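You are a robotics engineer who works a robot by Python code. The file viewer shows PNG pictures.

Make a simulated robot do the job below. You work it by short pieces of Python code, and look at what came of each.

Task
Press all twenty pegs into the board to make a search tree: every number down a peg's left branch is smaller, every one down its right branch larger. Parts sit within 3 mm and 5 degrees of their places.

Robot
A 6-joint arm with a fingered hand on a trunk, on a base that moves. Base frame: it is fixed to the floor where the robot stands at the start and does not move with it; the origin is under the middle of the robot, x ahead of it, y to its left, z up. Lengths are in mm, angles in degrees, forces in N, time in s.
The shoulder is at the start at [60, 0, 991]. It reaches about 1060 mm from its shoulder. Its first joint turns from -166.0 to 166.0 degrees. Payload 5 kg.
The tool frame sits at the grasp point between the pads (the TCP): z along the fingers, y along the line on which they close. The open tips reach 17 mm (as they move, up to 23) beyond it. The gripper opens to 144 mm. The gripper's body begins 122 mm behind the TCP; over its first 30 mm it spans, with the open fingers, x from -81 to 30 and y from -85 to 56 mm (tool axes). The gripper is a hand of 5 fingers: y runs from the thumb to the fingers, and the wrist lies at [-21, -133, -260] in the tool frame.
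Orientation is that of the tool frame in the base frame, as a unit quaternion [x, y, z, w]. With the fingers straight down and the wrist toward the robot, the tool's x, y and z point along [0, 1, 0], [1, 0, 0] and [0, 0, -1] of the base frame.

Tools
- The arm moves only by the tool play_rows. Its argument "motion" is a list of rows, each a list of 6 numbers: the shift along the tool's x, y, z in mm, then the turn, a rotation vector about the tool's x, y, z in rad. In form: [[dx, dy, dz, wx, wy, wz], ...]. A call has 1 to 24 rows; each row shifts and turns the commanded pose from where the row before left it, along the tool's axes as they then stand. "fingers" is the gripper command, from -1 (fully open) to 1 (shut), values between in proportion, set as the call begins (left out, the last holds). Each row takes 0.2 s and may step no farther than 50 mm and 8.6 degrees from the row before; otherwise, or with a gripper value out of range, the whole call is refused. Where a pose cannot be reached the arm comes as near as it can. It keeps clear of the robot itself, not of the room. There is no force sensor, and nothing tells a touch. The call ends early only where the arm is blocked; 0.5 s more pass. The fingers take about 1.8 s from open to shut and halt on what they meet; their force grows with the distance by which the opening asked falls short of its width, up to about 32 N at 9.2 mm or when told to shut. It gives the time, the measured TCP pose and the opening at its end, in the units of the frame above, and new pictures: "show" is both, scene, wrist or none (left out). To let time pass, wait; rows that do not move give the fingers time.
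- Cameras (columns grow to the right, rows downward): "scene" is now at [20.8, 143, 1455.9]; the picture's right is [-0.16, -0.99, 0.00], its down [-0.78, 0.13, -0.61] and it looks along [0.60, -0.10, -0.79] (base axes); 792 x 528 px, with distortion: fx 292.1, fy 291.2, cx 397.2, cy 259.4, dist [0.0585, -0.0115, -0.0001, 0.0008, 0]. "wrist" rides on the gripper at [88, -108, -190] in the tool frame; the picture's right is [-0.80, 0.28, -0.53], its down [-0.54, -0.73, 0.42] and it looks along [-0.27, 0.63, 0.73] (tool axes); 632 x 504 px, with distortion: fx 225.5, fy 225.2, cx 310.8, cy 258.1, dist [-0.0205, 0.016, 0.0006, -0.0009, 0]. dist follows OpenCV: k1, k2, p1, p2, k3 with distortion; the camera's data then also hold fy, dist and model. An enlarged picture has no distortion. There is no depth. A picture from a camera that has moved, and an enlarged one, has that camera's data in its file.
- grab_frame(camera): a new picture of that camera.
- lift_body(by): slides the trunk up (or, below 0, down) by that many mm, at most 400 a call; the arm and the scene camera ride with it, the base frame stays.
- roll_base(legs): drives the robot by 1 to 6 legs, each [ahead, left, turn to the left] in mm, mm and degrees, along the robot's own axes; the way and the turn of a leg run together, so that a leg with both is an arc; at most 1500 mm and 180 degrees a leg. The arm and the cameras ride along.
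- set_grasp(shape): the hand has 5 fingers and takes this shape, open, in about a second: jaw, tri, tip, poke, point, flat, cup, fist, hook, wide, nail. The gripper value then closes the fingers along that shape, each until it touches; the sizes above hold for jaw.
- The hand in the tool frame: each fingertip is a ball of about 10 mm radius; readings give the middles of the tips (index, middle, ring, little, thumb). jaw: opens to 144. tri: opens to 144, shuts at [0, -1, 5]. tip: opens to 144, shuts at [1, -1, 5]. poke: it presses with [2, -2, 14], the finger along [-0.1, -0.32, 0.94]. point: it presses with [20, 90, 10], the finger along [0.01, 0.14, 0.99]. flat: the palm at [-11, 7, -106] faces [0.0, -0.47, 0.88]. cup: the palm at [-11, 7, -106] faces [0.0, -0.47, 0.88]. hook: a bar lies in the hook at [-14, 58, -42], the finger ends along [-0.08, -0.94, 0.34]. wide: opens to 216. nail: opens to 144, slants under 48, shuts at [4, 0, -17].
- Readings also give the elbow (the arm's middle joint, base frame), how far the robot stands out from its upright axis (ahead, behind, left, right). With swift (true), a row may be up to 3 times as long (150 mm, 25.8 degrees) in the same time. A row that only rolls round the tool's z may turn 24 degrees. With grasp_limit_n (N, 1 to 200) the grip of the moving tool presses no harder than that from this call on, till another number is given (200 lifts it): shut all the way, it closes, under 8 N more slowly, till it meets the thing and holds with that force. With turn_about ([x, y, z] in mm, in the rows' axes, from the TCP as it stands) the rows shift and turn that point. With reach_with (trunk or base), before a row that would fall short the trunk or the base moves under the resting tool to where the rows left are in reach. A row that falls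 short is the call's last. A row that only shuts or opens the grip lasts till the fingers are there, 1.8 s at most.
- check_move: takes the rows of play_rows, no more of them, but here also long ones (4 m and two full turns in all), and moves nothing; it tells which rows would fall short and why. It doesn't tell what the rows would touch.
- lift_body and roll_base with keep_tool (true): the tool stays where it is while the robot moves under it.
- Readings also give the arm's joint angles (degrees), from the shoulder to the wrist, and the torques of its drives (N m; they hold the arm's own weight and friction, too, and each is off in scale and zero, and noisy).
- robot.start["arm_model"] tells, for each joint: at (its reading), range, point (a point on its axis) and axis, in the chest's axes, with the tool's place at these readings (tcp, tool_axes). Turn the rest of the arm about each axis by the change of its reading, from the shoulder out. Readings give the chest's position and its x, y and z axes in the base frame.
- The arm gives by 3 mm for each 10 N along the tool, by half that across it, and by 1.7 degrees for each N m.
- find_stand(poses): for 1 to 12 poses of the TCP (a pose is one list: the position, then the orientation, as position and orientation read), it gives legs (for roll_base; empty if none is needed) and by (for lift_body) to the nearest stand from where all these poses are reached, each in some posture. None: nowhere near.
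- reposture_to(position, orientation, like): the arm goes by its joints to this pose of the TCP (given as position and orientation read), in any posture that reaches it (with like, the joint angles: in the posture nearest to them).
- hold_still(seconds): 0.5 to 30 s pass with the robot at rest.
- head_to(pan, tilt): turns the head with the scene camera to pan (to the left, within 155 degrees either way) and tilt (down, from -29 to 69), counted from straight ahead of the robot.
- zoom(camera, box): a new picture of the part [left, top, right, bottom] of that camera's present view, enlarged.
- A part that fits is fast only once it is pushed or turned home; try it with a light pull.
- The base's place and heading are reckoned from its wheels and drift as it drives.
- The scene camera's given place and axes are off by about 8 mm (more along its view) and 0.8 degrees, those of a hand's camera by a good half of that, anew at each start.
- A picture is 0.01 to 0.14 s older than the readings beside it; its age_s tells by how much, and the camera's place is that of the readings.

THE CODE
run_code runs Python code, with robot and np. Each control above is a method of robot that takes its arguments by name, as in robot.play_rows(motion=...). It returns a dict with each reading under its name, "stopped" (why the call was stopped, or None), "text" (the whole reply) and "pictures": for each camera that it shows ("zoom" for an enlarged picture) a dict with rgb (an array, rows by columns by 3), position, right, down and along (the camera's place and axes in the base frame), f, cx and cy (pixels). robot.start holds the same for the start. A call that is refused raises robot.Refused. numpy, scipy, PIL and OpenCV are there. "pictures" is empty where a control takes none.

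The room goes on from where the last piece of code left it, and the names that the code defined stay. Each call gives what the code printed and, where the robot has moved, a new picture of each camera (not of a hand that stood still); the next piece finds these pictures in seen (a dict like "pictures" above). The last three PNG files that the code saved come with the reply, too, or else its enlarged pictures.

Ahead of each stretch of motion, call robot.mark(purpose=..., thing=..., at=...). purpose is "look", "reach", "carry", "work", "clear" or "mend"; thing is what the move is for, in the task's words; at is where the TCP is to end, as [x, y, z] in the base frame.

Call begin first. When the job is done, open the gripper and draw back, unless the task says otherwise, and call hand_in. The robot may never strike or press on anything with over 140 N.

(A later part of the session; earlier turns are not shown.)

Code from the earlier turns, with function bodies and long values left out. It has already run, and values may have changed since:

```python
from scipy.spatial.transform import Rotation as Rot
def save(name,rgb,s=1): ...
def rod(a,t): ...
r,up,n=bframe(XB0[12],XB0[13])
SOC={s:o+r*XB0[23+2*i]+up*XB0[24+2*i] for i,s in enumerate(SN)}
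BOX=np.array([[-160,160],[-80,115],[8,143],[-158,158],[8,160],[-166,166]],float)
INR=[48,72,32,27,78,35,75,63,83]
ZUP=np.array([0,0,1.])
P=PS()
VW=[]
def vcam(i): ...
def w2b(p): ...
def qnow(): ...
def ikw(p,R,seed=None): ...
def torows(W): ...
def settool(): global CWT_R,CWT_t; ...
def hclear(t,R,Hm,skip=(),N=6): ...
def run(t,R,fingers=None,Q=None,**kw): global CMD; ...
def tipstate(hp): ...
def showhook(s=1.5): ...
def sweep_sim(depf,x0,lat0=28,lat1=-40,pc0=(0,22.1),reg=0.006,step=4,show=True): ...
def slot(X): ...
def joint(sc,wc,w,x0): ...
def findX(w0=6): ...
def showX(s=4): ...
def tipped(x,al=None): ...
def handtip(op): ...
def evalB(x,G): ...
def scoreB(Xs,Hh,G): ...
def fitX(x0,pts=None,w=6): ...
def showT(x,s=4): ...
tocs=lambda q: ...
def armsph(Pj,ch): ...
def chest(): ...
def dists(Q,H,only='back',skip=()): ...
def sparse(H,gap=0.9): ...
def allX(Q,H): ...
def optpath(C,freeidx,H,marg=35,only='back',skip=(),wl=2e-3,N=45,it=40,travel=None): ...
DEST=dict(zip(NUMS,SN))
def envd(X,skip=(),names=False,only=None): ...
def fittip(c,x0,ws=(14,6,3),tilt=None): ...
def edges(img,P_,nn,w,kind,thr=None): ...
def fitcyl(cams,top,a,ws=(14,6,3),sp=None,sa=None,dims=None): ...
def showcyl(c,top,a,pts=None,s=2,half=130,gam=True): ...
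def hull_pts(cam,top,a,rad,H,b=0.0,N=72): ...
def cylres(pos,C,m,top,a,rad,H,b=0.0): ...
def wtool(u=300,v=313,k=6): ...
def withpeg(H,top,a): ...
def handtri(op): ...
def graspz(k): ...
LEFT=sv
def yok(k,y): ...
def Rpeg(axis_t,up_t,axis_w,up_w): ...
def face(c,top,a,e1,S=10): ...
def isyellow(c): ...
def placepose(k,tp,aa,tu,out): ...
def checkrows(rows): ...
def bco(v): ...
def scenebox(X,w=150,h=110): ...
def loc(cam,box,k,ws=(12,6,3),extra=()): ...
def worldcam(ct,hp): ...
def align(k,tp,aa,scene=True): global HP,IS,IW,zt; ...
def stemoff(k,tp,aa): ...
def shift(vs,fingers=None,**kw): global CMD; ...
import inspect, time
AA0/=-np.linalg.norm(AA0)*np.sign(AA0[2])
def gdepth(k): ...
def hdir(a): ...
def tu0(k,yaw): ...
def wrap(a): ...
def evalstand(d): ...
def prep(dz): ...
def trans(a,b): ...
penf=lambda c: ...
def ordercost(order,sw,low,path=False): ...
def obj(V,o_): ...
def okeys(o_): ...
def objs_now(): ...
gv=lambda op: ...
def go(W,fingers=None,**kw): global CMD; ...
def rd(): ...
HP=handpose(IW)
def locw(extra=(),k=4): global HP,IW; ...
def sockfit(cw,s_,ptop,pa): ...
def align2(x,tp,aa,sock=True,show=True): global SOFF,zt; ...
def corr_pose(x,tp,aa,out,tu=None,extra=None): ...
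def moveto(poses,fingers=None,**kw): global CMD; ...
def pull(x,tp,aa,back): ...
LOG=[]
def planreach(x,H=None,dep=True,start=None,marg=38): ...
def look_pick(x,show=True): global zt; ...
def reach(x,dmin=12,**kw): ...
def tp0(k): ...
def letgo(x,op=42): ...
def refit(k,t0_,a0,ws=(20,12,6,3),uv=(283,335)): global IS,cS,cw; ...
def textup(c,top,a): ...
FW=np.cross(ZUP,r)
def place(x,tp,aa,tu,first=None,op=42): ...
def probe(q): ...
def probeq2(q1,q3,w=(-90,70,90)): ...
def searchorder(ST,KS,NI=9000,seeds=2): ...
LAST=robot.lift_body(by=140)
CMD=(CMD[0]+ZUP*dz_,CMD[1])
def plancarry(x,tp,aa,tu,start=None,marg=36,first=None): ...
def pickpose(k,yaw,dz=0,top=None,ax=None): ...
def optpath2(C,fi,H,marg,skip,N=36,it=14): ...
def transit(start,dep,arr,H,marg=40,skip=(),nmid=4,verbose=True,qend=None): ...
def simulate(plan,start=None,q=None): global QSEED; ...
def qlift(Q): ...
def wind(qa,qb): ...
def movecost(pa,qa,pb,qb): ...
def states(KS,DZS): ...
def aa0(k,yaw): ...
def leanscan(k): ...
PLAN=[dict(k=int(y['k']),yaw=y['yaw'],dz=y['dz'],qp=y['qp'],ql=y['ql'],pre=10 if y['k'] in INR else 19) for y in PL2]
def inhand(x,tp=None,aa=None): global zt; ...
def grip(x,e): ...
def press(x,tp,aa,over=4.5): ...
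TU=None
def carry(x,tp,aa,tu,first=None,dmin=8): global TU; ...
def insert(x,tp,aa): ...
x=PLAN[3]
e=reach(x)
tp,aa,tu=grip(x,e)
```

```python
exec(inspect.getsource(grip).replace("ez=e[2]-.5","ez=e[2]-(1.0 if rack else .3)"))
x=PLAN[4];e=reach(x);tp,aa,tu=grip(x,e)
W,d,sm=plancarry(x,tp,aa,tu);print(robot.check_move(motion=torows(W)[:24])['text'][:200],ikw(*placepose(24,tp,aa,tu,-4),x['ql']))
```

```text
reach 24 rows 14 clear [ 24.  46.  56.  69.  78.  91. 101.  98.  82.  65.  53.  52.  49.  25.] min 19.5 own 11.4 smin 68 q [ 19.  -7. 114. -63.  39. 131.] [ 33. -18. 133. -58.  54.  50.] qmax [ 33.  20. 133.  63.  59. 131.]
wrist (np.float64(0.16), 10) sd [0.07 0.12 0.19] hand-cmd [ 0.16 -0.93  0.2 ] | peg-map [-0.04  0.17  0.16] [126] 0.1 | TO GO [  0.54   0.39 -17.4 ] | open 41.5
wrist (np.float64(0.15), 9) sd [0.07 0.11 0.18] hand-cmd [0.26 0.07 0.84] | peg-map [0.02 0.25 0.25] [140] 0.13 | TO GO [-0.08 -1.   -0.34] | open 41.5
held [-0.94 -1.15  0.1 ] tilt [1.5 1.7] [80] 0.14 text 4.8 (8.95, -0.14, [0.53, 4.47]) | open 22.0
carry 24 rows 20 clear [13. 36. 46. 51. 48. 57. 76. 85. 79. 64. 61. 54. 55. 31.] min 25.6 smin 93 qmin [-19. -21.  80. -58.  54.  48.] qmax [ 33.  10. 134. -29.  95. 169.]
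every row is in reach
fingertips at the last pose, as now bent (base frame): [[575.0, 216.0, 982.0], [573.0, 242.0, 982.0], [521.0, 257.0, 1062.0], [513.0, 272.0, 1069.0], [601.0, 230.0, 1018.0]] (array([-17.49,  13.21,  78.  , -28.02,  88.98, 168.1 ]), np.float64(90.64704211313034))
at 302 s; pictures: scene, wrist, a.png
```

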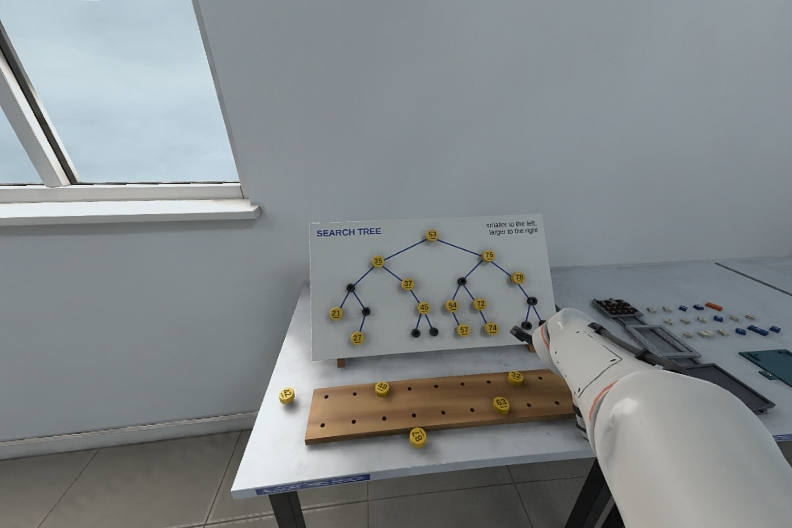

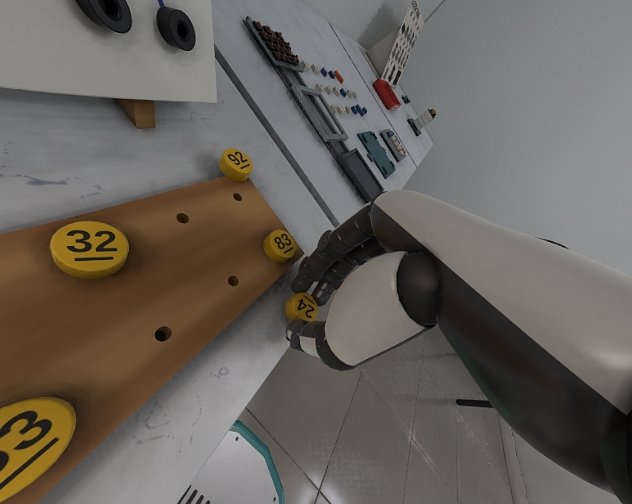

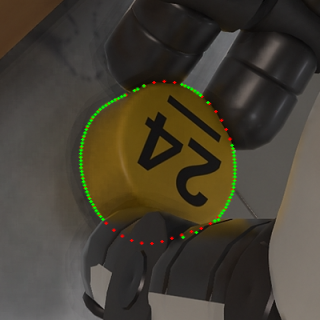

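```python
tu_=rod(aa,np.radians(-1.5))@tu;print(ikw(*placepose(24,tp,aa,tu_,18),x['ql'])[0].round(1))
tp,aa=carry(x,tp,aa,tu_);print(LAST['joint angles'],LAST["joints allow a turn about the tool's z of"])
B0=BOX.copy();BOX[5]=[-200,200]
for t_ in(TU,None):print(ikw(*corr_pose(x,tp,aa,14,t_),qnow())[0].round(1),ikw(*corr_pose(x,tp,aa,-4,t_),qnow())[0].round(1))
BOX[:]=B0
```

```text
[-18.6  10.7  79.4 -30.   91.  167.5]
carry 24 rows 20 clear [13. 36. 46. 51. 47. 57. 76. 85. 78. 64. 60. 52. 55. 31.] min 25.6 smin 93 qmin [-19. -21.  80. -58.  54.  48.] qmax [ 33.  11. 134. -30.  95. 168.]
open 20.7
wrist (np.float64(0.16), 19) sd [0.07 0.11 0.19] hand-cmd [ 2.19  0.55 -0.3 ] | held [-0.35 -0.8   0.33] [-5.3  2.9] [89] 0.19 | STEM [ 0.93 -3.03  5.13] head [ 1.38 -2.57 16.42] tilt [1. 1.] text -0.8
socket seen at [-0.09  0.1 ] (24, 0.11)
[-18.7, 10.5, 0.0, 79.9, -30.1, 90.6, 167.9] [10.0, -180.0]
[-19.6  11.   79.7 -31.4  89.7 169.5] [-19.   13.2  78.3 -30.9  88.6 169.4]
[-19.4  10.9  79.9 -30.7  89.4 169.9] [-18.8  13.1  78.5 -30.2  88.3 169.8]
at 307 s; pictures: scene, wrist, a.png
```

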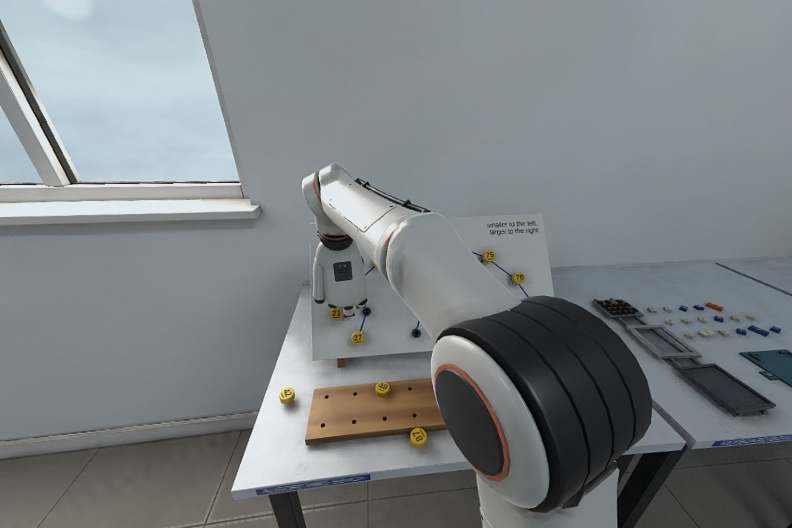

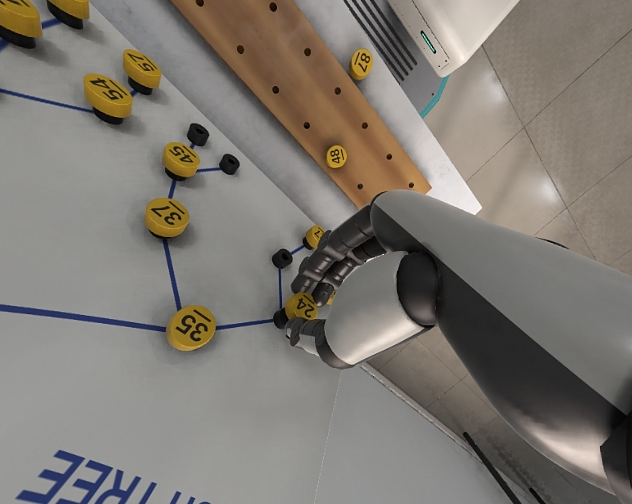

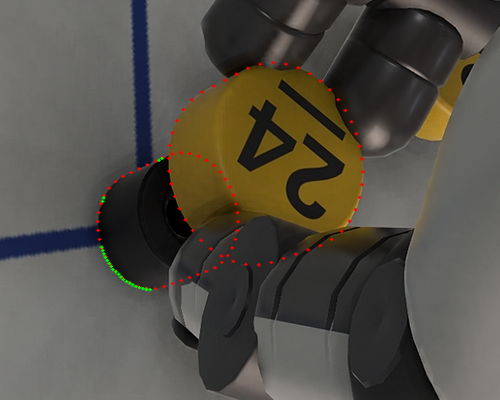

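```python
TU=rod(aa,np.radians(-1.2))@TU
print(robot.check_move(motion=torows([CMD]+[corr_pose(x,tp,aa,o_,TU) for o_ in(14.5,4,-5,30)]))['text'][:30])
tp,aa=insert(x,tp,aa);tp,aa,h=press(x,tp,aa)
assert h<.5;letgo(x)
```

```text
every row is in reach
fingerti
wrist (np.float64(0.16), 18) sd [0.07 0.12 0.2 ] hand-cmd [2.73 1.17 2.04] | held [-0.36 -0.96 -0.04] [-5.4  2.9] [88] 0.12 | STEM [ 0.42  0.82 -4.25] head [0.55 0.8  7.05] tilt [ 0.3 -0.1] text 0.7
socket seen at [-0.1   0.08] (17, 0.14)
wrist (np.float64(0.13), 16) sd [0.07 0.12 0.2 ] hand-cmd [ 2.5   1.07 -0.15] | held [-0.37 -0.96 -0.09] [-6.   3.3] [85] 0.15 | STEM [  0.44   0.93 -10.42] head [0.32 0.7  0.88] tilt [-0.3 -0.5] text 0.5
height over home under a light pull 0.83
Traceback (most recent call last):
  File "code160", line 4, in <module>
    assert h<.5;letgo(x)
           ^^^^
AssertionError
at 309 s; pictures: scene, wrist, a.png
```

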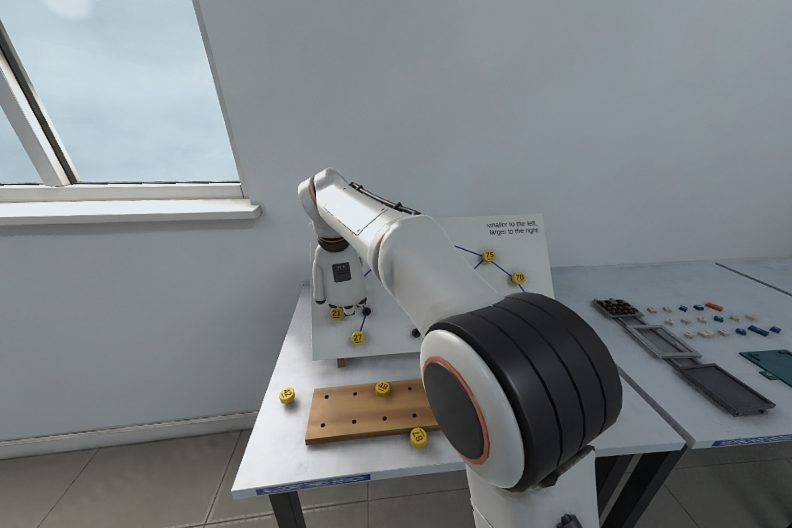

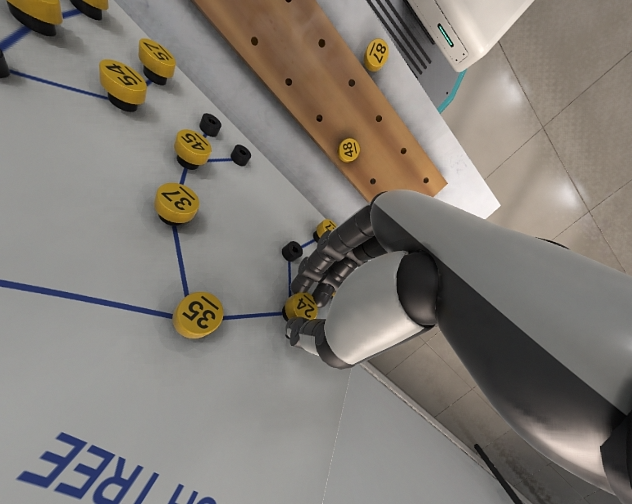

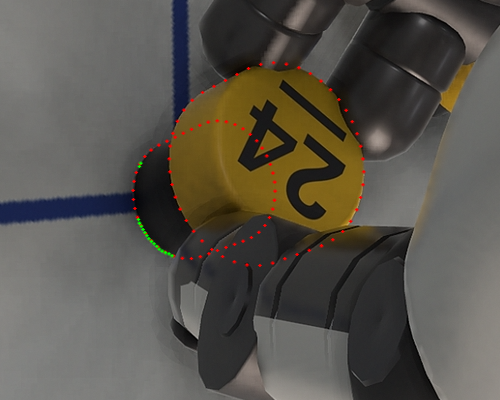

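```python
def homeheight(k,tp,aa):
    top=HP[0]+HP[1]@tp;off=bco(top-HP[1]@aa*12-SOC[DEST[k]]-n*2.05);v=bco(HP[0]+HP[1]@CWT_t-top);v/=np.linalg.norm(v)
    s=(off[:2]@v[:2])/(v[:2]@v[:2]);print('sight',v.round(2),'rest',(off-s*v).round(2));return (off-s*v)[2]
exec(inspect.getsource(press).replace("h=(HP[0]+HP[1]@tp-SOC[DEST[k]])@n-14.05","h=homeheight(k,tp,aa)"))
h=homeheight(24,tp,aa)
if h<.4:letgo(x)
```

```text
sight [0.38 0.54 0.75] rest [-0.13  0.09 -0.16]
hand-cmd [2.91 0.97 1.4 ] FREE PEG 24 off [-0.01  0.32  0.21] tilt [-0.2  0. ] [121] text 0.3 (8.97, -0.1, [0.52, 4.46])
at 311 s; pictures: scene, wrist, a.png
```

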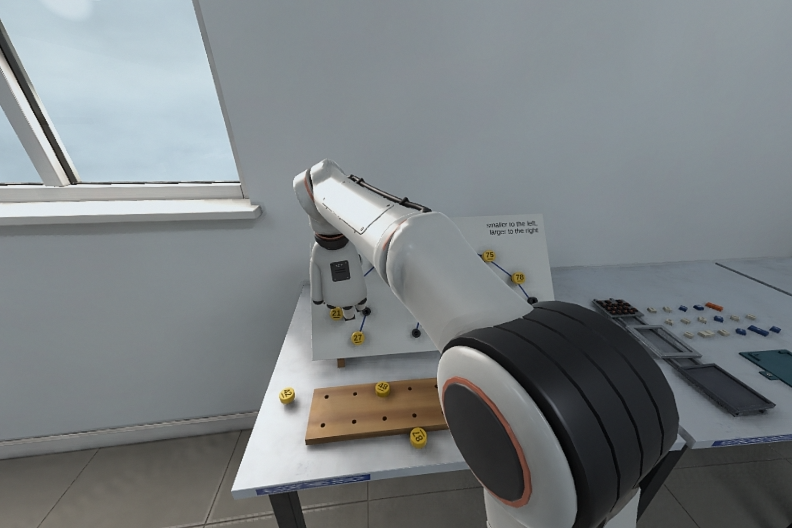

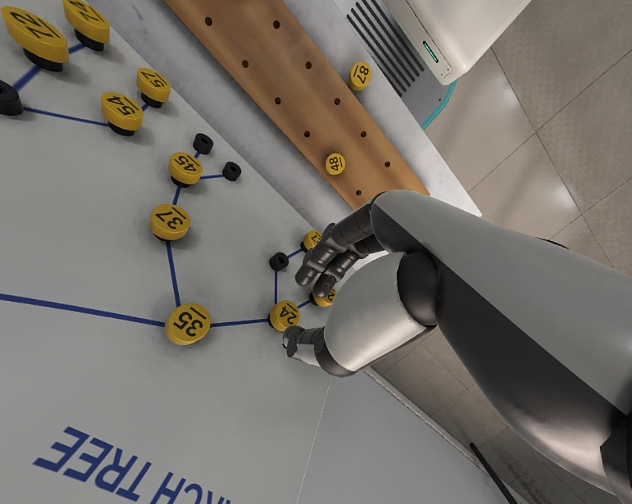

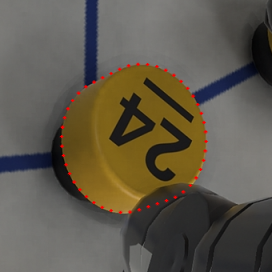

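```python
def tp0(k):
    rack=k in INR or k==92;return np.array([-0.6,0.0 if rack else 0.7,3.1 if rack else 2.0 if k==42 else 0.8])
x=PLAN[5];e=reach(x);tp,aa,tu=grip(x,e)
def homeclear(x,tp,aa,tu,ops=(24,37,42)):
    k=x['k'];pl=placepose(k,tp,aa,tu,0)
    for op in ops:
        H=handtri(op);X=np.concatenate([H[:,:3]@pl[1].T+pl[0]+n*d for d in(0,8,16,30)]);d,nm=envd(X,(k,DEST[k]),True);d=d-np.tile(H[:,3],4);j=d.argmin();print('home clear at',op,d[j].round(1),nm[j],H[j%len(H),:3].round())
homeclear(x,tp,aa,tu)
```

```text
reach 42 rows 12 clear [20. 38. 36. 33. 35. 32. 33. 37. 46. 52. 49. 56. 66. 47.] min 20.0 own 12.5 smin 47 q [-21.   9.  81. -33.  91. 169.] [-24.  40.  61. -27. 139. 160.] qmax [ 24.  40.  81.  36. 149. 169.]
wrist (np.float64(0.11), 7) sd [0.19 0.12 0.25] hand-cmd [-0.34 -3.12  0.87] | peg-map [ 0.19 -0.    0.16] [125] 0.11 | TO GO [  1.27   2.63 -18.07] | open 42.6
wrist (np.float64(0.11), 7) sd [0.18 0.11 0.22] hand-cmd [-0.12 -2.9   1.85] | peg-map [0.18 0.02 0.1 ] [136] 0.1 | TO GO [-0.22 -0.24 -0.68] | open 42.6
held [-0.19  0.29  2.22] tilt [-0.3  0. ] [77] 0.11 text 0.6 (9.02, 0.1, [0.51, 4.45]) | open 23.8
home clear at 24 6.5 LRRR [12. 22.  5.]
home clear at 37 4.3 LRRR [12. 28.  5.]
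home clear at 42 3.8 LRRR [12. 31.  5.]
at 317 s; pictures: scene, wrist, a.png
```

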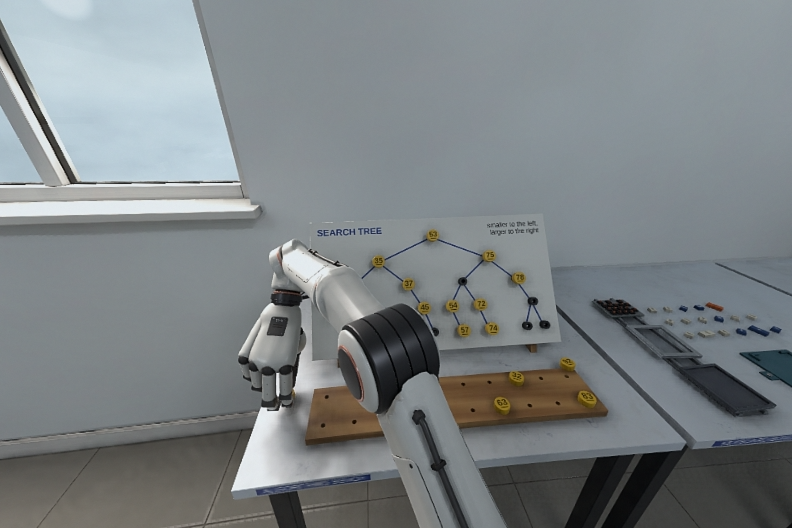

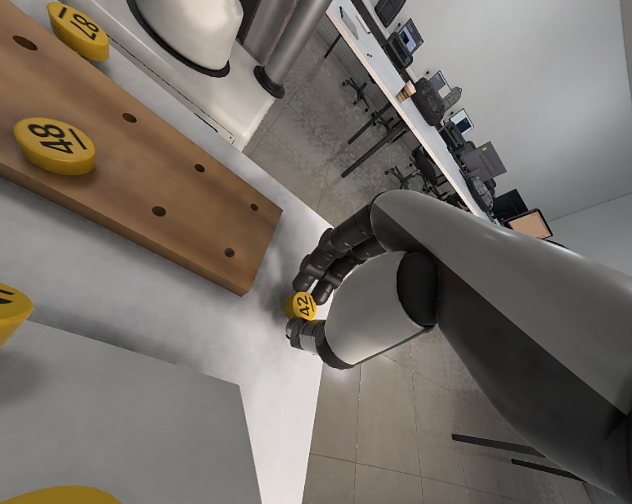

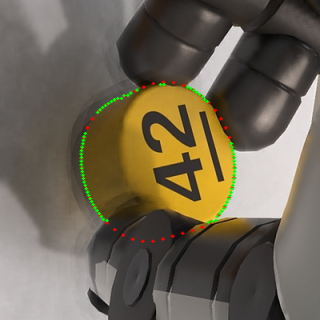

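```python
exec(inspect.getsource(press) if False else '''
def press(x,tp,aa,over=4.5):
    k=x['k'];so=bco(stemoff(k,tp,aa));assert np.hypot(*so[:2])<1.2 and so[2]<-3.0,'not in the hole'
    free=np.mean([bco(l[3][0]-l[2][0])[2] for l in LOG[-2:]]);now=bco(HP[0]-CMD[0])[2]
    D=so[2]+11.25+over-(now-free);b=over+1.8
    shift([-n*D*.45,-n*D*.35,-n*D*.17,-n*D*.03,n*b*.55,n*b*.45]);tp,aa,_=align2(x,tp,aa,sock=False,show=False);LOG.append((k,'pull',CMD,HP,rd()))
    h=homeheight(k,tp,aa);print('height over home under a light pull',round(h,2));return tp,aa,h
''')
place(x,tp,aa,tu,op=39)
```

```text
carry 42 rows 15 clear [11. 43. 38. 34. 37. 43. 36. 32. 31. 34. 44. 48. 53. 33.] min 25.6 smin 56 qmin [-25. -10.  59. -55.  70. 154.] qmax [-16.  40. 120. -26. 143. 161.]
open 21.4
wrist (np.float64(0.18), 27) sd [0.05 0.05 0.06] hand-cmd [1.78 2.11 0.37] | held [-0.2   0.57  2.9 ] [-6.4 -0.1] [89] 0.15 | STEM [ 1.05 -1.83  5.44] head [ 0.55 -0.97 16.72] tilt [-1.1  2. ] text 0.3
socket seen at [-0.03 -0.07] (38, 0.21)
wrist (np.float64(0.18), 27) sd [0.05 0.05 0.06] hand-cmd [2.39 1.99 2.3 ] | held [-0.1   0.59  2.49] [-5.2  0.7] [89] 0.12 | STEM [ 0.03 -0.16 -4.62] head [ 0.72 -0.03  6.67] tilt [1.6 0.3] text -0.2
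socket seen at [-0.02 -0.09] (19, 0.11)
wrist (np.float64(0.2), 27) sd [0.05 0.05 0.06] hand-cmd [ 2.67  1.64 -0.73] | held [-0.53  0.03  2.29] [-6.3  0.5] [93] 0.12 | STEM [  0.05  -0.08 -11.27] head [ 0.32 -0.3   0.03] tilt [ 0.6 -0.5] text 1.2
sight [-0.05  0.63  0.77] rest [0.18 0.01 0.24]
height over home under a light pull 0.24
hand-cmd [2.19 2.66 0.11] FREE PEG 42 off [ 0.11 -0.15  0.43] tilt [ 0.4 -1.1] [131] text 1.4 (9.0, 0.04, [0.51, 4.43])
at 325 s; pictures: scene, wrist, a.png
```

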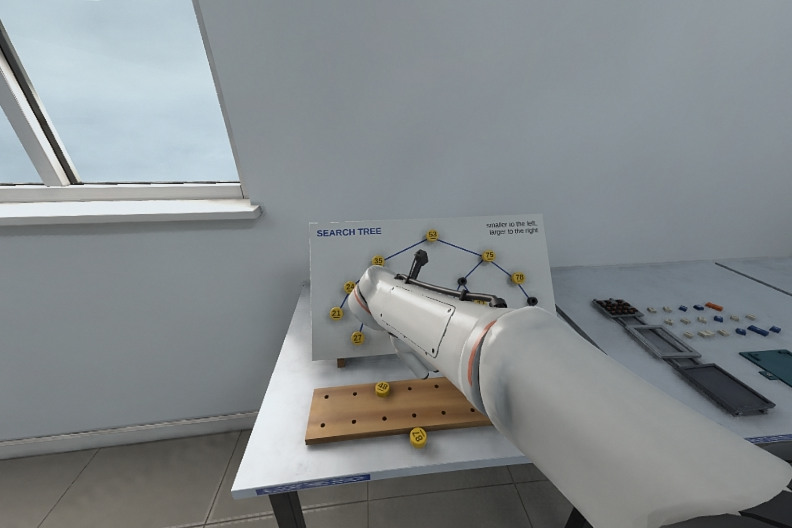

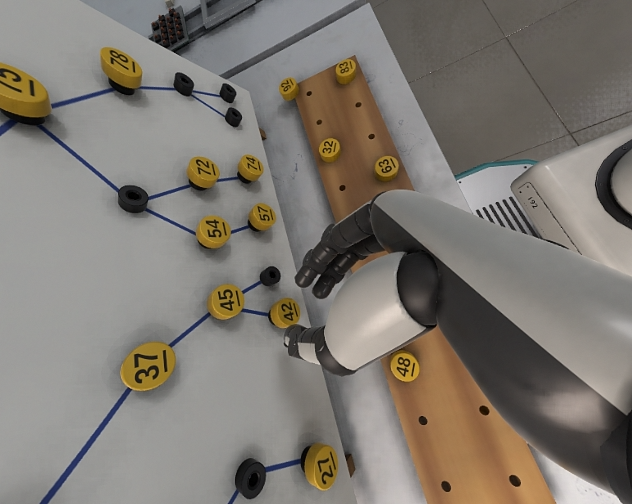

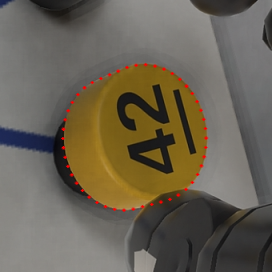

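```python
POFF=np.array([.6,-1.0,1.4]);BOFF=np.array([1.8,2.0,.8])
x=PLAN[6];e=reach(x);tp,aa,tu=grip(x,e);homeclear(x,tp,aa,tu,(42,));place(x,tp,aa,tu)
```

```text
reach 87 rows 12 clear [22. 46. 52. 51. 49. 49. 50. 51. 48. 41. 39. 49. 57. 29.] min 19.4 own 11.4 smin 108 q [-16. -10. 122. -55.  68. 157.] [-23.   1. 115. -61. 122. 108.] qmax [ 23.  13. 122.  67. 129. 157.]
wrist (np.float64(0.12), 15) sd [0.09 0.1  0.21] hand-cmd [ 0.69 -0.87  1.09] | peg-map [0.09 0.14 0.08] [121] 0.11 | TO GO [ -0.06  -0.01 -18.69] | open 42.2
wrist (np.float64(0.13), 14) sd [0.09 0.09 0.21] hand-cmd [ 2.44 -1.18  8.68] | peg-map [0.09 0.11 0.05] [125] 0.11 | TO GO [-1.74  0.28 -7.26] | open 44.4
Traceback (most recent call last):
  File "code164", line 2, in <module>
    x=PLAN[6];e=reach(x);tp,aa,tu=grip(x,e);homeclear(x,tp,aa,tu,(42,));place(x,tp,aa,tu)
                                  ~~~~^^^^^
AssertionError: off centre
at 329 s; pictures: scene, wrist, a.png
```

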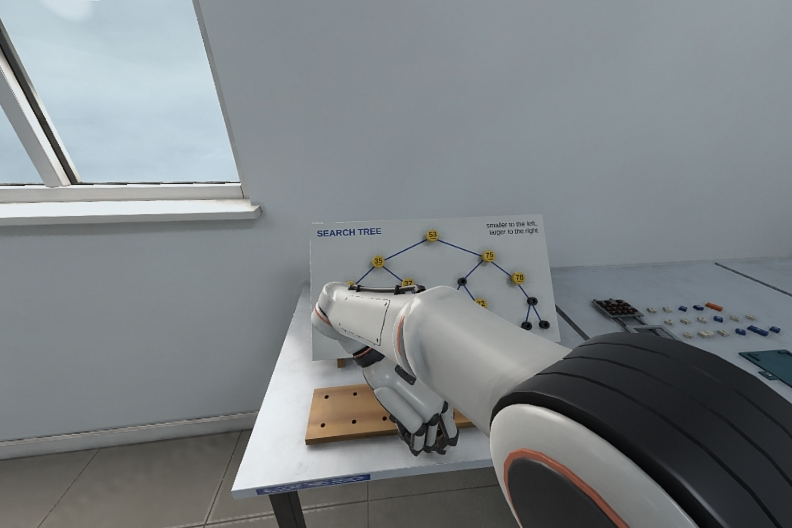

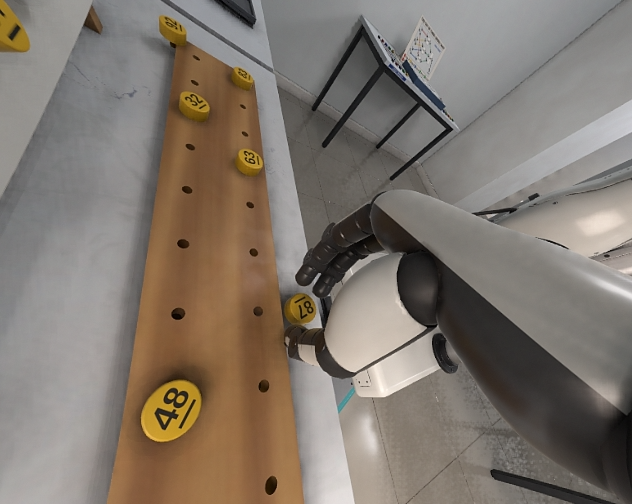

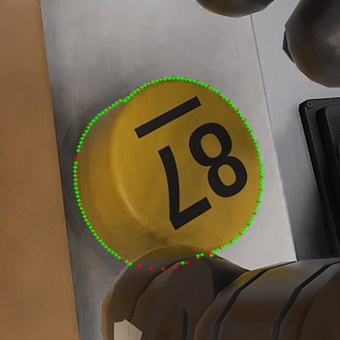

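```python
print(LAST['fingertips'],np.degrees(Rot.from_matrix(HP[1]@CMD[1].T).as_rotvec()))
for yaw in(-125,-115,-110,-105,-100,-95,-90):
    pp=pickpose(87,yaw);H=handtri(42);X=H[:,:3]@pp[1].T+pp[0];d,nm=envd(X,(87,),True);d-=H[:,3]
    pl=placepose(87,tp0(87),AA0,tu0(87,yaw),0);ql,s=ikw(*pl,x['ql']);X=H[:,:3]@pl[1].T+pl[0];d2,nm2=envd(X,(87,'RRR'),True);d2-=H[:,3]
    print(yaw,d.min().round(1),nm[d.argmin()],H[d.argmin(),:3].round(),ikw(*pp,qnow())[0].round(),ql.round(),round(s),d2.min().round(1),nm2[d2.argmin()])
for y in PLAN[7:]:
    pp=pickpose(y['k'],y['yaw']);H=handtri(42);X=H[:,:3]@pp[1].T+pp[0];d,nm=envd(X,(y['k'],),True);d-=H[:,3];print(y['k'],d.min().round(1),nm[d.argmin()])
```

```text
[[11.8, 31.9, 5.0], [-12.3, 31.4, 5.7], [-35.3, -10.6, -79.2], [-52.6, -11.1, -87.4], [-0.8, -30.8, 2.5]] [ 0.44 -0.98  0.02]
-125 -3.7 rack [  0. -31.   4.] [-23.   2. 116. -59. 118. 111.] [ 47.  23.  77.  11. 103. 137.] 94 13.8 board
-115 0.6 rack [  0. -31.   4.] [-25.  -1. 119. -61. 114. 107.] [ 45.  22.  77.   5. 101. 133.] 92 13.8 board
-110 3.1 rack [  0. -31.   4.] [-27.  -2. 121. -62. 112. 105.] [ 44.  21.  77.   3.  99. 131.] 92 13.8 board
-105 5.6 rack [12. 31.  5.] [-28.  -4. 122. -63. 110. 103.] [ 43.  20.  78.   0.  98. 129.] 92 13.8 board
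-100 3.0 rack [12. 31.  5.] [-29.  -5. 124. -63. 108. 101.] [ 42.  19.  78.  -2.  96. 128.] 92 13.8 board
-95 0.4 rack [12. 31.  5.] [-30.  -7. 126. -64. 105.  99.] [ 41.  18.  79.  -4.  94. 126.] 92 13.8 board
-90 -1.9 rack [12. 31.  5.] [-30.  -9. 128. -65. 103.  97.] [ 40.  17.  80.  -6.  92. 125.] 93 13.8 board
63 1.9 rack
48 2.7 rack
83 1.9 rack
92 2.5 rack
32 1.9 rack
at 329 s; pictures: none, as the robot has not moved
```

```python
x['yaw']=-105;x['qp']=ikw(*pickpose(87,-105),qnow())[0];x['ql']=ikw(*placepose(87,tp0(87),AA0,tu0(87,-105),0),x['ql'])[0]
off=np.array([.7,-.9,1.4]);ps=[(lambda p:(p[0]-off,p[1]))(pickpose(87,y_,h_)) for y_,h_ in((-124,11),(-118,12),(-111,11),(-106,8),(-105,3),(-105,-.3))]
robot.mark(purpose='mend',thing='peg 87',at=w2b(pickpose(87,-105)[0]).round().tolist())
moveto(ps);e=look_pick(x)
```

```text
wrist (np.float64(0.15), 20) sd [0.06 0.1  0.17] hand-cmd [ 0.69 -1.65  2.41] | peg-map [0.2  0.25 0.35] [129] 0.11 | TO GO [-0.    0.83 -0.72] | open 42.1
at 331 s; pictures: scene, wrist, a.png
```

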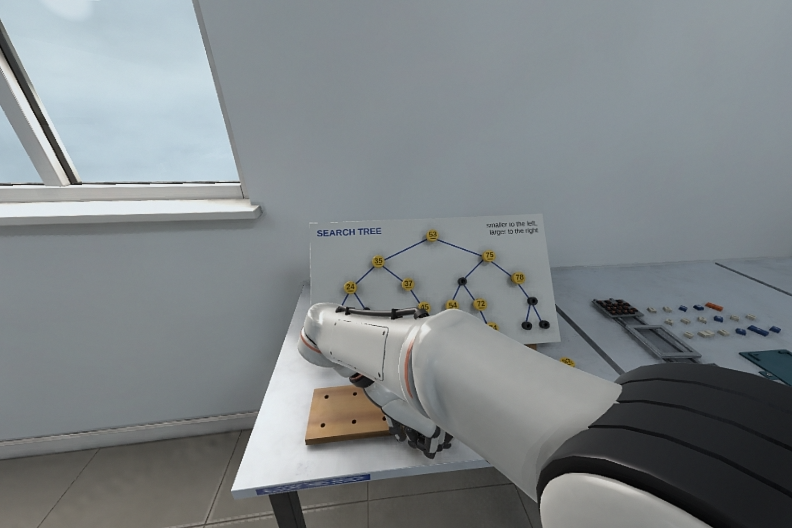

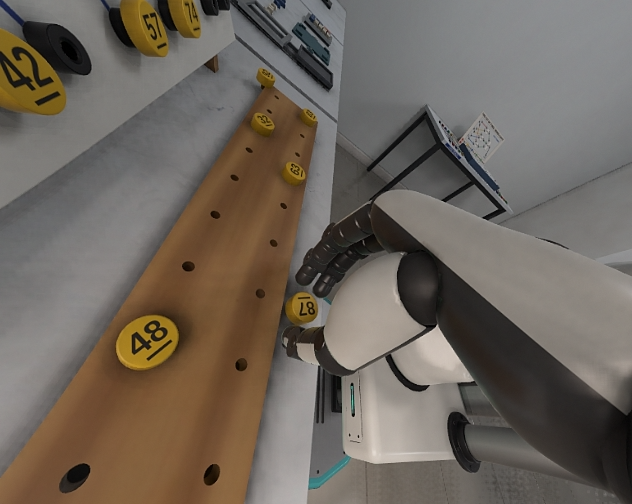

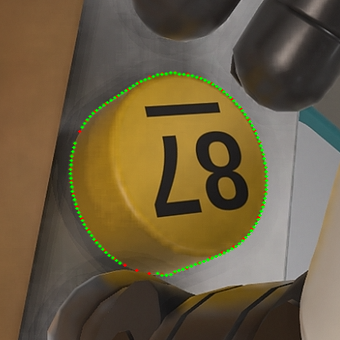

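```python
robot.mark(purpose='reach',thing='peg 87',at=w2b(pickpose(87,-105)[0]).round().tolist())
shift([e*[1,.8,.5],np.zeros(3)],1,grasp_limit_n=4);tp,aa,tu=inhand(x)
if tu is None:tu=tu0(87,-105)
homeclear(x,tp,aa,tu,(42,));place(x,tp,aa,tu,first=[ZUP*16])
```

```text
held [-0.45  1.71 -0.04] tilt [-1.1  1.5] [102] 0.16 text -2.0 (8.89, -0.11, [0.52, 4.48]) | open 23.6
home clear at 42 11.8 board [  0. -31.   4.]
carry 87 rows 20 clear [12. 38. 53. 61. 66. 66. 67. 74. 74. 59. 47. 60. 57. 34.] min 26.1 smin 91 qmin [-28. -10.  77. -66. 102.  96.] qmax [ 44.  19. 121.  -3. 119. 125.]
open 22.1
wrist (np.float64(0.14), 18) sd [0.09 0.11 0.12] hand-cmd [ 0.15 -0.11  2.98] | held [-1.14  1.34  0.66] [-0.4  1.1] [95] 0.22 | STEM [-3.4  -2.17  8.54] head [-2.08 -1.46 19.79] tilt [3.  1.6] text 0.5
socket seen at None None
wrist (np.float64(0.14), 17) sd [0.09 0.11 0.11] hand-cmd [-0.1   0.33  3.83] | held [-0.9   1.84  0.52] [-0.5  1.1] [93] 0.15 | STEM [-0.31 -0.08 -5.96] head [-0.31 -0.11  5.34] tilt [-0.  -0.1] text -0.1
socket seen at None None
wrist (np.float64(0.14), 17) sd [0.09 0.11 0.11] hand-cmd [-0.22  0.22  0.73] | held [-0.79  1.57 -0.02] [-0.4  1. ] [96] 0.14 | STEM [ -0.27  -0.03 -11.59] head [-0.18 -0.04 -0.29] tilt [ 0.2 -0. ] text -0.9
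sight [0.57 0.21 0.8 ] rest [-0.02  0.04 -0.05]
height over home under a light pull -0.05
hand-cmd [0.22 0.18 2.73] FREE PEG 87 off [0.07 0.24 0.27] tilt [-0.6 -0.3] [124] text -0.6 (8.82, -0.14, [0.52, 4.47])
at 342 s; pictures: scene, wrist, a.png
```

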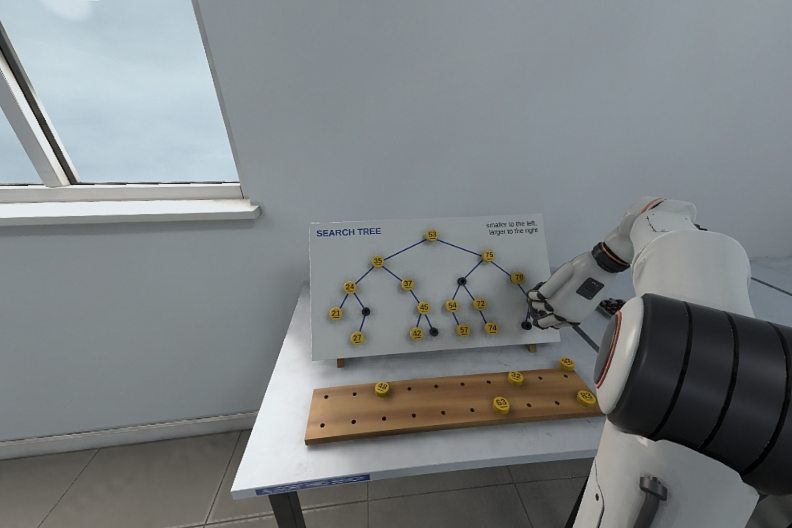

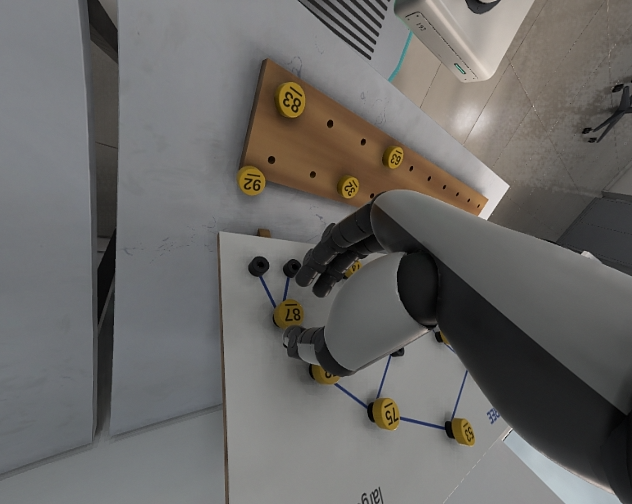

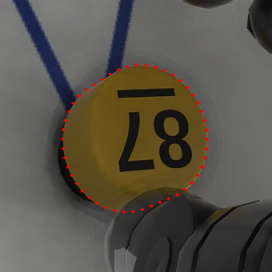

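```python
t0_,a0_=obj(P.v,('p',92))[:2];cw=worldcam(wtool(252,181,6),HP);IS=loc('scene',scenebox(t0_+[0,100,30],220,150),6,ws=(8,3),extra=[('p',92)]);cS=vcam(IS)
t92,a92,inf=fitcyl([cw,cS],t0_,a0_,ws=(8,4,3));print(VW[IS]['fit'],t92,t92-t0_,np.degrees(a92[:2]),np.degrees(a0_[:2]),inf['n'],inf['sd'])
K=P.v['K'];print('92 relative to rack centre',((t92-(K[:3]+r*4.5*K[4]-FW*K[5]/2))@np.array([r,FW,ZUP]).T).round(1))
save('b.png',np.hstack([showcyl(cw,t92,a92,inf['pts'][0],1.5,130,False),showcyl(cS,t92,a92,inf['pts'][1],3,65,False)]))
x=PLAN[7];e=reach(x);tp,aa,tu=grip(x,e);homeclear(x,tp,aa,tu,(42,));place(x,tp,aa,tu)
```

```text
(np.float64(0.1), 16) [ 404.07 -312.13  833.02] [0.11 0.14 0.07] [ 3.6  -0.33] [ 3.5  -0.78] [140, 136] [0.04 0.04 0.03 0.18 0.29]
92 relative to rack centre [302.9  63.4  13.6]
reach 63 rows 12 clear [20. 39. 41. 41. 50. 65. 64. 61. 57. 53. 50. 51. 58. 31.] min 19.5 own 6.9 smin 77 q [ 44.  16.  81.  -0.  97. 128.] [ 27.  16.  96. -36. 133. 148.] qmax [ 45.  16.  96.  44. 143. 148.]
wrist (np.float64(0.22), 8) sd [0.1  0.14 0.24] hand-cmd [-1.27  1.01  2.07] | peg-map [ 0.18 -0.39  0.61] [106] 0.12 | TO GO [  2.03  -1.96 -10.67] | open 42.3
wrist (np.float64(0.19), 8) sd [0.1  0.14 0.22] hand-cmd [-0.96  0.96  3.54] | peg-map [ 0.17 -0.42  0.55] [112] 0.11 | TO GO [-0.35  0.01 -0.47] | open 43.0
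held [-0.03 -1.1   3.14] tilt [0.3 0.1] [79] 0.11 text 0.1 (8.78, -0.22, [0.53, 4.48]) | open 20.9
home clear at 42 13.6 RLL [12. 32. -0.]
carry 63 rows 14 clear [ -2.  52. 102. 130. 126. 103.  88.  82.  76.  61.  47.  45.  51.  33.] min 24.7 smin 78 qmin [ 27.   3.  88. -41.  91. 143.] qmax [ 28.  17.  95.   8. 142. 155.]
open 20.7
wrist (np.float64(0.16), 22) sd [0.06 0.05 0.1 ] hand-cmd [ 1.12 -0.04  1.92] | held [-0.39  0.03  3.91] [-0.4  0.9] [87] 0.18 | STEM [-2.08 -3.    7.4 ] head [-1.73 -2.62 18.69] tilt [0.8 0.9] text -1.1
socket seen at None None
wrist (np.float64(0.17), 21) sd [0.06 0.05 0.1 ] hand-cmd [ 0.95 -0.07  3.03] | held [-0.46  0.09  3.59] [-0.3  0.7] [89] 0.14 | STEM [-0.45 -0.13 -5.52] head [-0.27 -0.04  5.78] tilt [0.4 0.2] text -0.1
socket seen at None None
wrist (np.float64(0.18), 21) sd [0.06 0.05 0.09] hand-cmd [1.   0.06 0.45] | held [-0.35  0.18  3.82] [0.  0.7] [91] 0.13 | STEM [ -0.49  -0.01 -11.7 ] head [-0.21 -0.04 -0.41] tilt [ 0.6 -0.1] text -0.2
sight [0.59 0.1  0.8 ] rest [-0.    0.03  0.01]
height over home under a light pull 0.01
hand-cmd [ 0.96 -1.19  1.09] FREE PEG 63 off [-0.06  0.04 -0.39] tilt [ 0.8 -0.6] [115] text -0.2 (8.75, -0.48, [0.52, 4.42])
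at 356 s; pictures: scene, wrist, b.png, a.png
```

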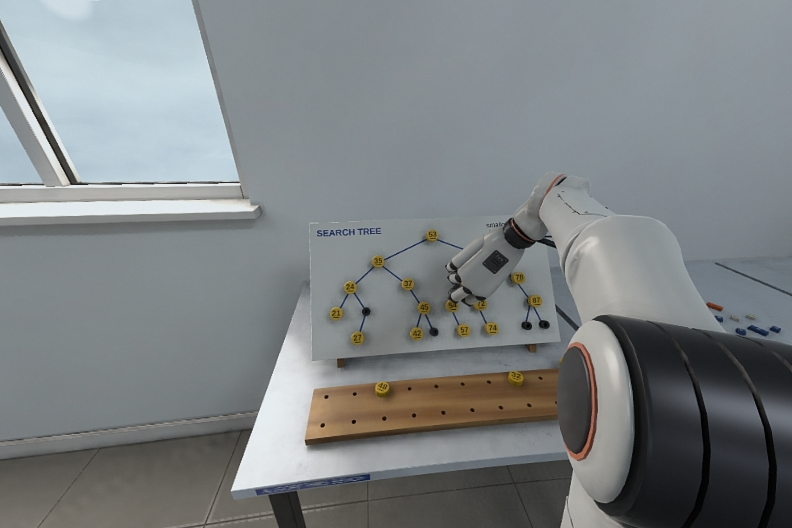

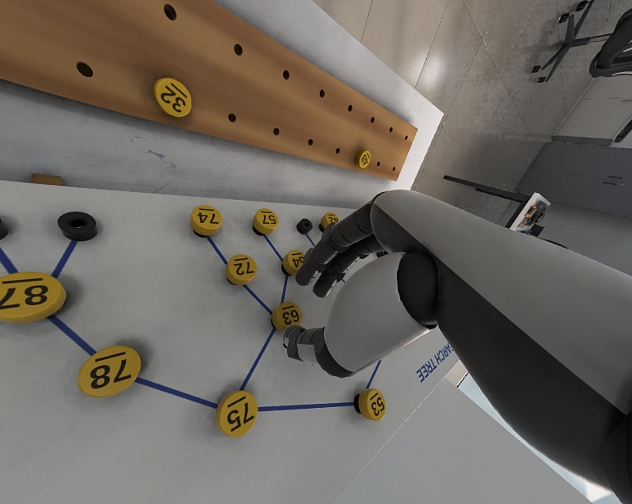

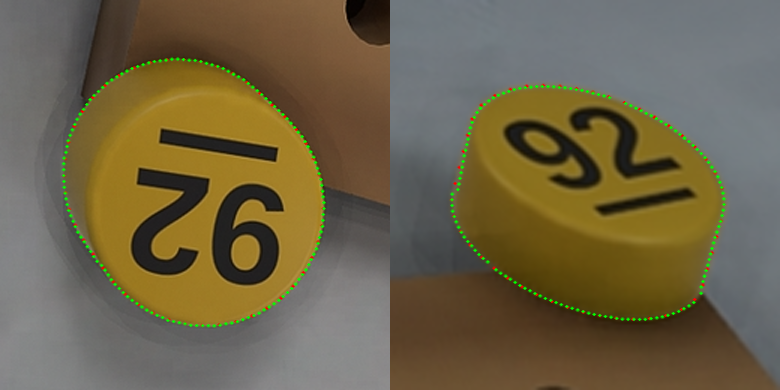

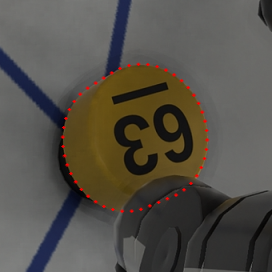

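```python
POFF=np.array([-.2,-.8,1.8]);BOFF=np.array([1.6,1.2,1.0])
x=PLAN[8];e=reach(x);tp,aa,tu=grip(x,e);homeclear(x,tp,aa,tu,(24,40));place(x,tp,aa,tu,op=40)
```

```text
reach 48 rows 13 clear [23. 40. 38. 36. 35. 37. 38. 39. 41. 34. 35. 52. 67. 32.] min 19.9 own 6.9 smin 66 q [ 27.   4.  89.   7.  91. 155.] [ -6.  25.  83. -33. 135. 154.] qmax [ 27.  25.  90.  41. 146. 155.]
wrist (np.float64(0.16), 7) sd [0.09 0.09 0.16] hand-cmd [-0.66 -0.9   2.15] | peg-map [ 0.18 -0.19  0.26] [118] 0.2 | TO GO [  0.55   0.08 -10.35] | open 43.4
wrist (np.float64(0.18), 7) sd [0.09 0.09 0.16] hand-cmd [-0.29 -1.06  2.36] | peg-map [ 0.18 -0.22  0.3 ] [111] 0.09 | TO GO [-0.4   0.17  0.79] | open 43.4
held [-0.27 -1.03  2.21] tilt [-0.2  0.7] [87] 0.12 text 0.0 (8.93, -0.03, [0.53, 4.47]) | open 25.1
home clear at 24 15.2 board [  0. -22.   4.]
home clear at 40 10.2 LRR [  1. -34.  -8.]
carry 48 rows 14 clear [ -1.  50.  90. 107.  94.  75.  64.  61.  56.  47.  38.  38.  40.  24.] min 18.6 smin 72 qmin [ -6. -11.  81. -39.  67. 150.] qmax [ -1.  25. 116. -29. 142. 160.]
open 22.3
wrist (np.float64(0.21), 17) sd [0.05 0.06 0.08] hand-cmd [ 0.59  0.78 -0.81] | held [-0.59 -0.38  1.97] [-2.2  1.5] [89] 0.15 | STEM [-0.5  -1.75  5.48] head [-1.16 -1.12 16.76] tilt [-1.5  1.4] text 0.4
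socket seen at [-0.   -0.03] (39, 0.16)
wrist (np.float64(0.24), 17) sd [0.05 0.05 0.08] hand-cmd [1.3  1.37 2.07] | held [-0.61 -0.32  1.53] [-1.1  2.3] [94] 0.17 | STEM [ 0.22  0.82 -3.62] head [0.73 0.55 7.67] tilt [ 1.1 -0.6] text 0.7
socket seen at [-0.   -0.06] (32, 0.19)
wrist (np.float64(0.23), 17) sd [0.04 0.05 0.07] hand-cmd [ 1.26  1.36 -0.25] | held [-0.75 -0.31  1.62] [-1.4  2.5] [90] 0.16 | STEM [  0.13   0.9  -10.42] head [0.54 0.49 0.88] tilt [ 0.9 -0.9] text 0.8
sight [0.27 0.55 0.79] rest [ 0.01 -0.01 -0.16]
height over home under a light pull -0.16
hand-cmd [1.61 2.52 1.03] FREE PEG 48 off [0.28 0.31 0.42] tilt [0.4 0.2] [117] text 1.5 (8.96, -0.06, [0.52, 4.45])
at 370 s; pictures: scene, wrist, a.png
```

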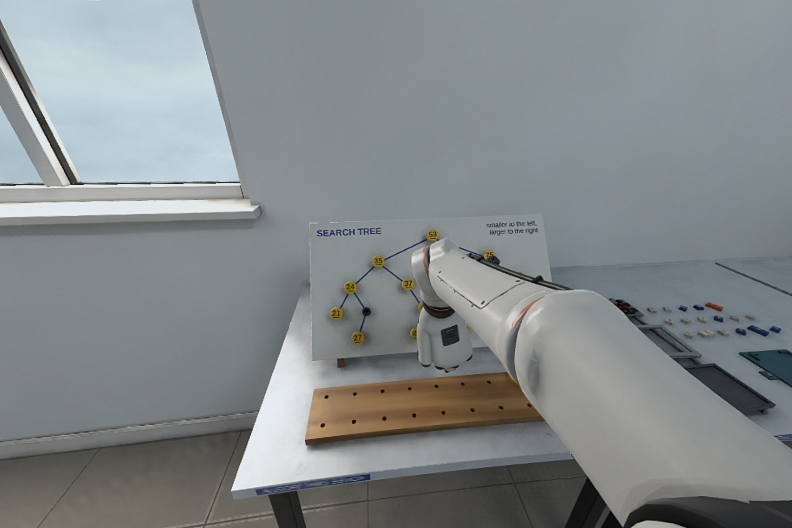

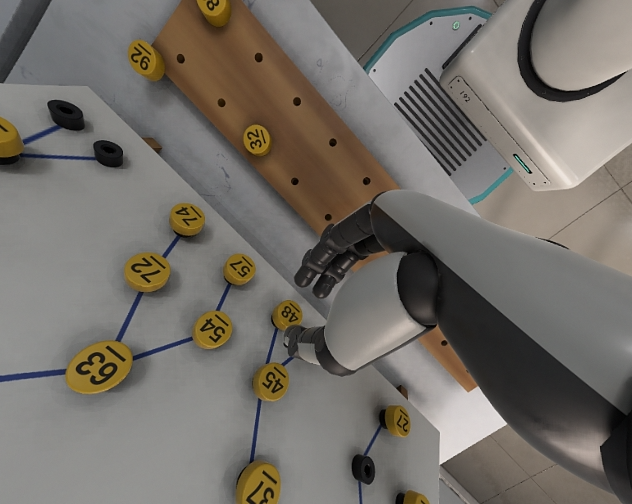

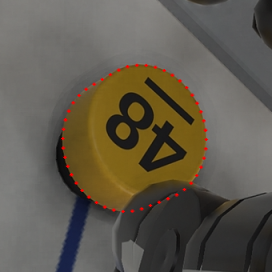

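```python
POFF=np.array([0.,-.6,1.4]);BOFF=np.array([1.6,1.0,1.0])
x=PLAN[9];e=reach(x);tp,aa,tu=grip(x,e);homeclear(x,tp,aa,tu,(24,42));place(x,tp,aa,tu)
```

```text
reach 83 rows 13 clear [22. 42. 45. 41. 44. 44. 40. 41. 44. 41. 38. 48. 59. 31.] min 19.4 own 6.9 smin 90 q [ -0. -10. 118. -27.  66. 158.] [ 29.  20.  92. -69. 119.  93.] qmax [ 29.  20. 118.  72. 126. 158.]
wrist (np.float64(0.17), 6) sd [0.15 0.14 0.31] hand-cmd [-0.99 -1.84  2.18] | peg-map [ 0.33 -0.09  0.44] [109] 0.2 | TO GO [  1.03   1.26 -10.78] | open 41.4
wrist (np.float64(0.23), 6) sd [0.15 0.13 0.3 ] hand-cmd [-0.43 -1.69  3.76] | peg-map [ 0.32 -0.14  0.34] [108] 0.13 | TO GO [-0.52 -0.22 -0.58] | open 41.7
held [-0.07 -0.97  2.4 ] tilt [0.8 0.3] [72] 0.16 text -0.9 (8.8, -0.0, [0.53, 4.44]) | open 20.9
home clear at 24 11.4 RRRR [12. 22.  5.]
home clear at 42 12.4 RRRR [12. 31.  5.]
carry 83 rows 14 clear [ -1.  50.  92. 110. 103.  86.  77.  78.  80.  73.  65.  60.  57.  34.] min 24.7 smin 92 qmin [ 28.  -7.  89. -71.  52.  88.] qmax [ 30.  20. 115. -27. 123. 127.]
open 20.9
wrist (np.float64(0.24), 9) sd [0.07 0.08 0.15] hand-cmd [2.69 1.82 1.26] | held [-0.19 -1.09  3.2 ] [0.1 0.6] [87] 0.16 | STEM [ 1.46 -0.18  6.48] head [ 0.96  0.81 17.75] tilt [-1.1  2.2] text 0.9
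socket seen at [-0.   -0.08] (33, 0.16)
wrist (np.float64(0.25), 10) sd [0.06 0.08 0.14] hand-cmd [2.67 1.32 2.81] | held [-0.36 -0.52  3.01] [-1.1  2.1] [86] 0.13 | STEM [ 0.11 -0.05 -5.18] head [ 0.1  -1.06  6.1 ] tilt [-0.  -2.3] text -0.1
socket seen at [ 0.   -0.08] (26, 0.16)
wrist (np.float64(0.25), 9) sd [0.06 0.08 0.14] hand-cmd [2.07 1.47 0.53] | held [ 0.11 -0.6   2.91] [-1.3  1.8] [90] 0.16 | STEM [  0.03   0.31 -10.86] head [-0.13 -0.6   0.42] tilt [-0.4 -2.1] text -0.1
sight [0.08 0.57 0.82] rest [-0.03  0.    0.63]
height over home under a light pull 0.63
Traceback (most recent call last):
  File "code170", line 2, in <module>
    x=PLAN[9];e=reach(x);tp,aa,tu=grip(x,e);homeclear(x,tp,aa,tu,(24,42));place(x,tp,aa,tu)
                                                                          ~~~~~^^^^^^^^^^^^
  File "code129", line 13, in place
    assert h<0.5,'not home';letgo(x,op)
           ^^^^^
AssertionError: not home
at 382 s; pictures: scene, wrist, a.png
```

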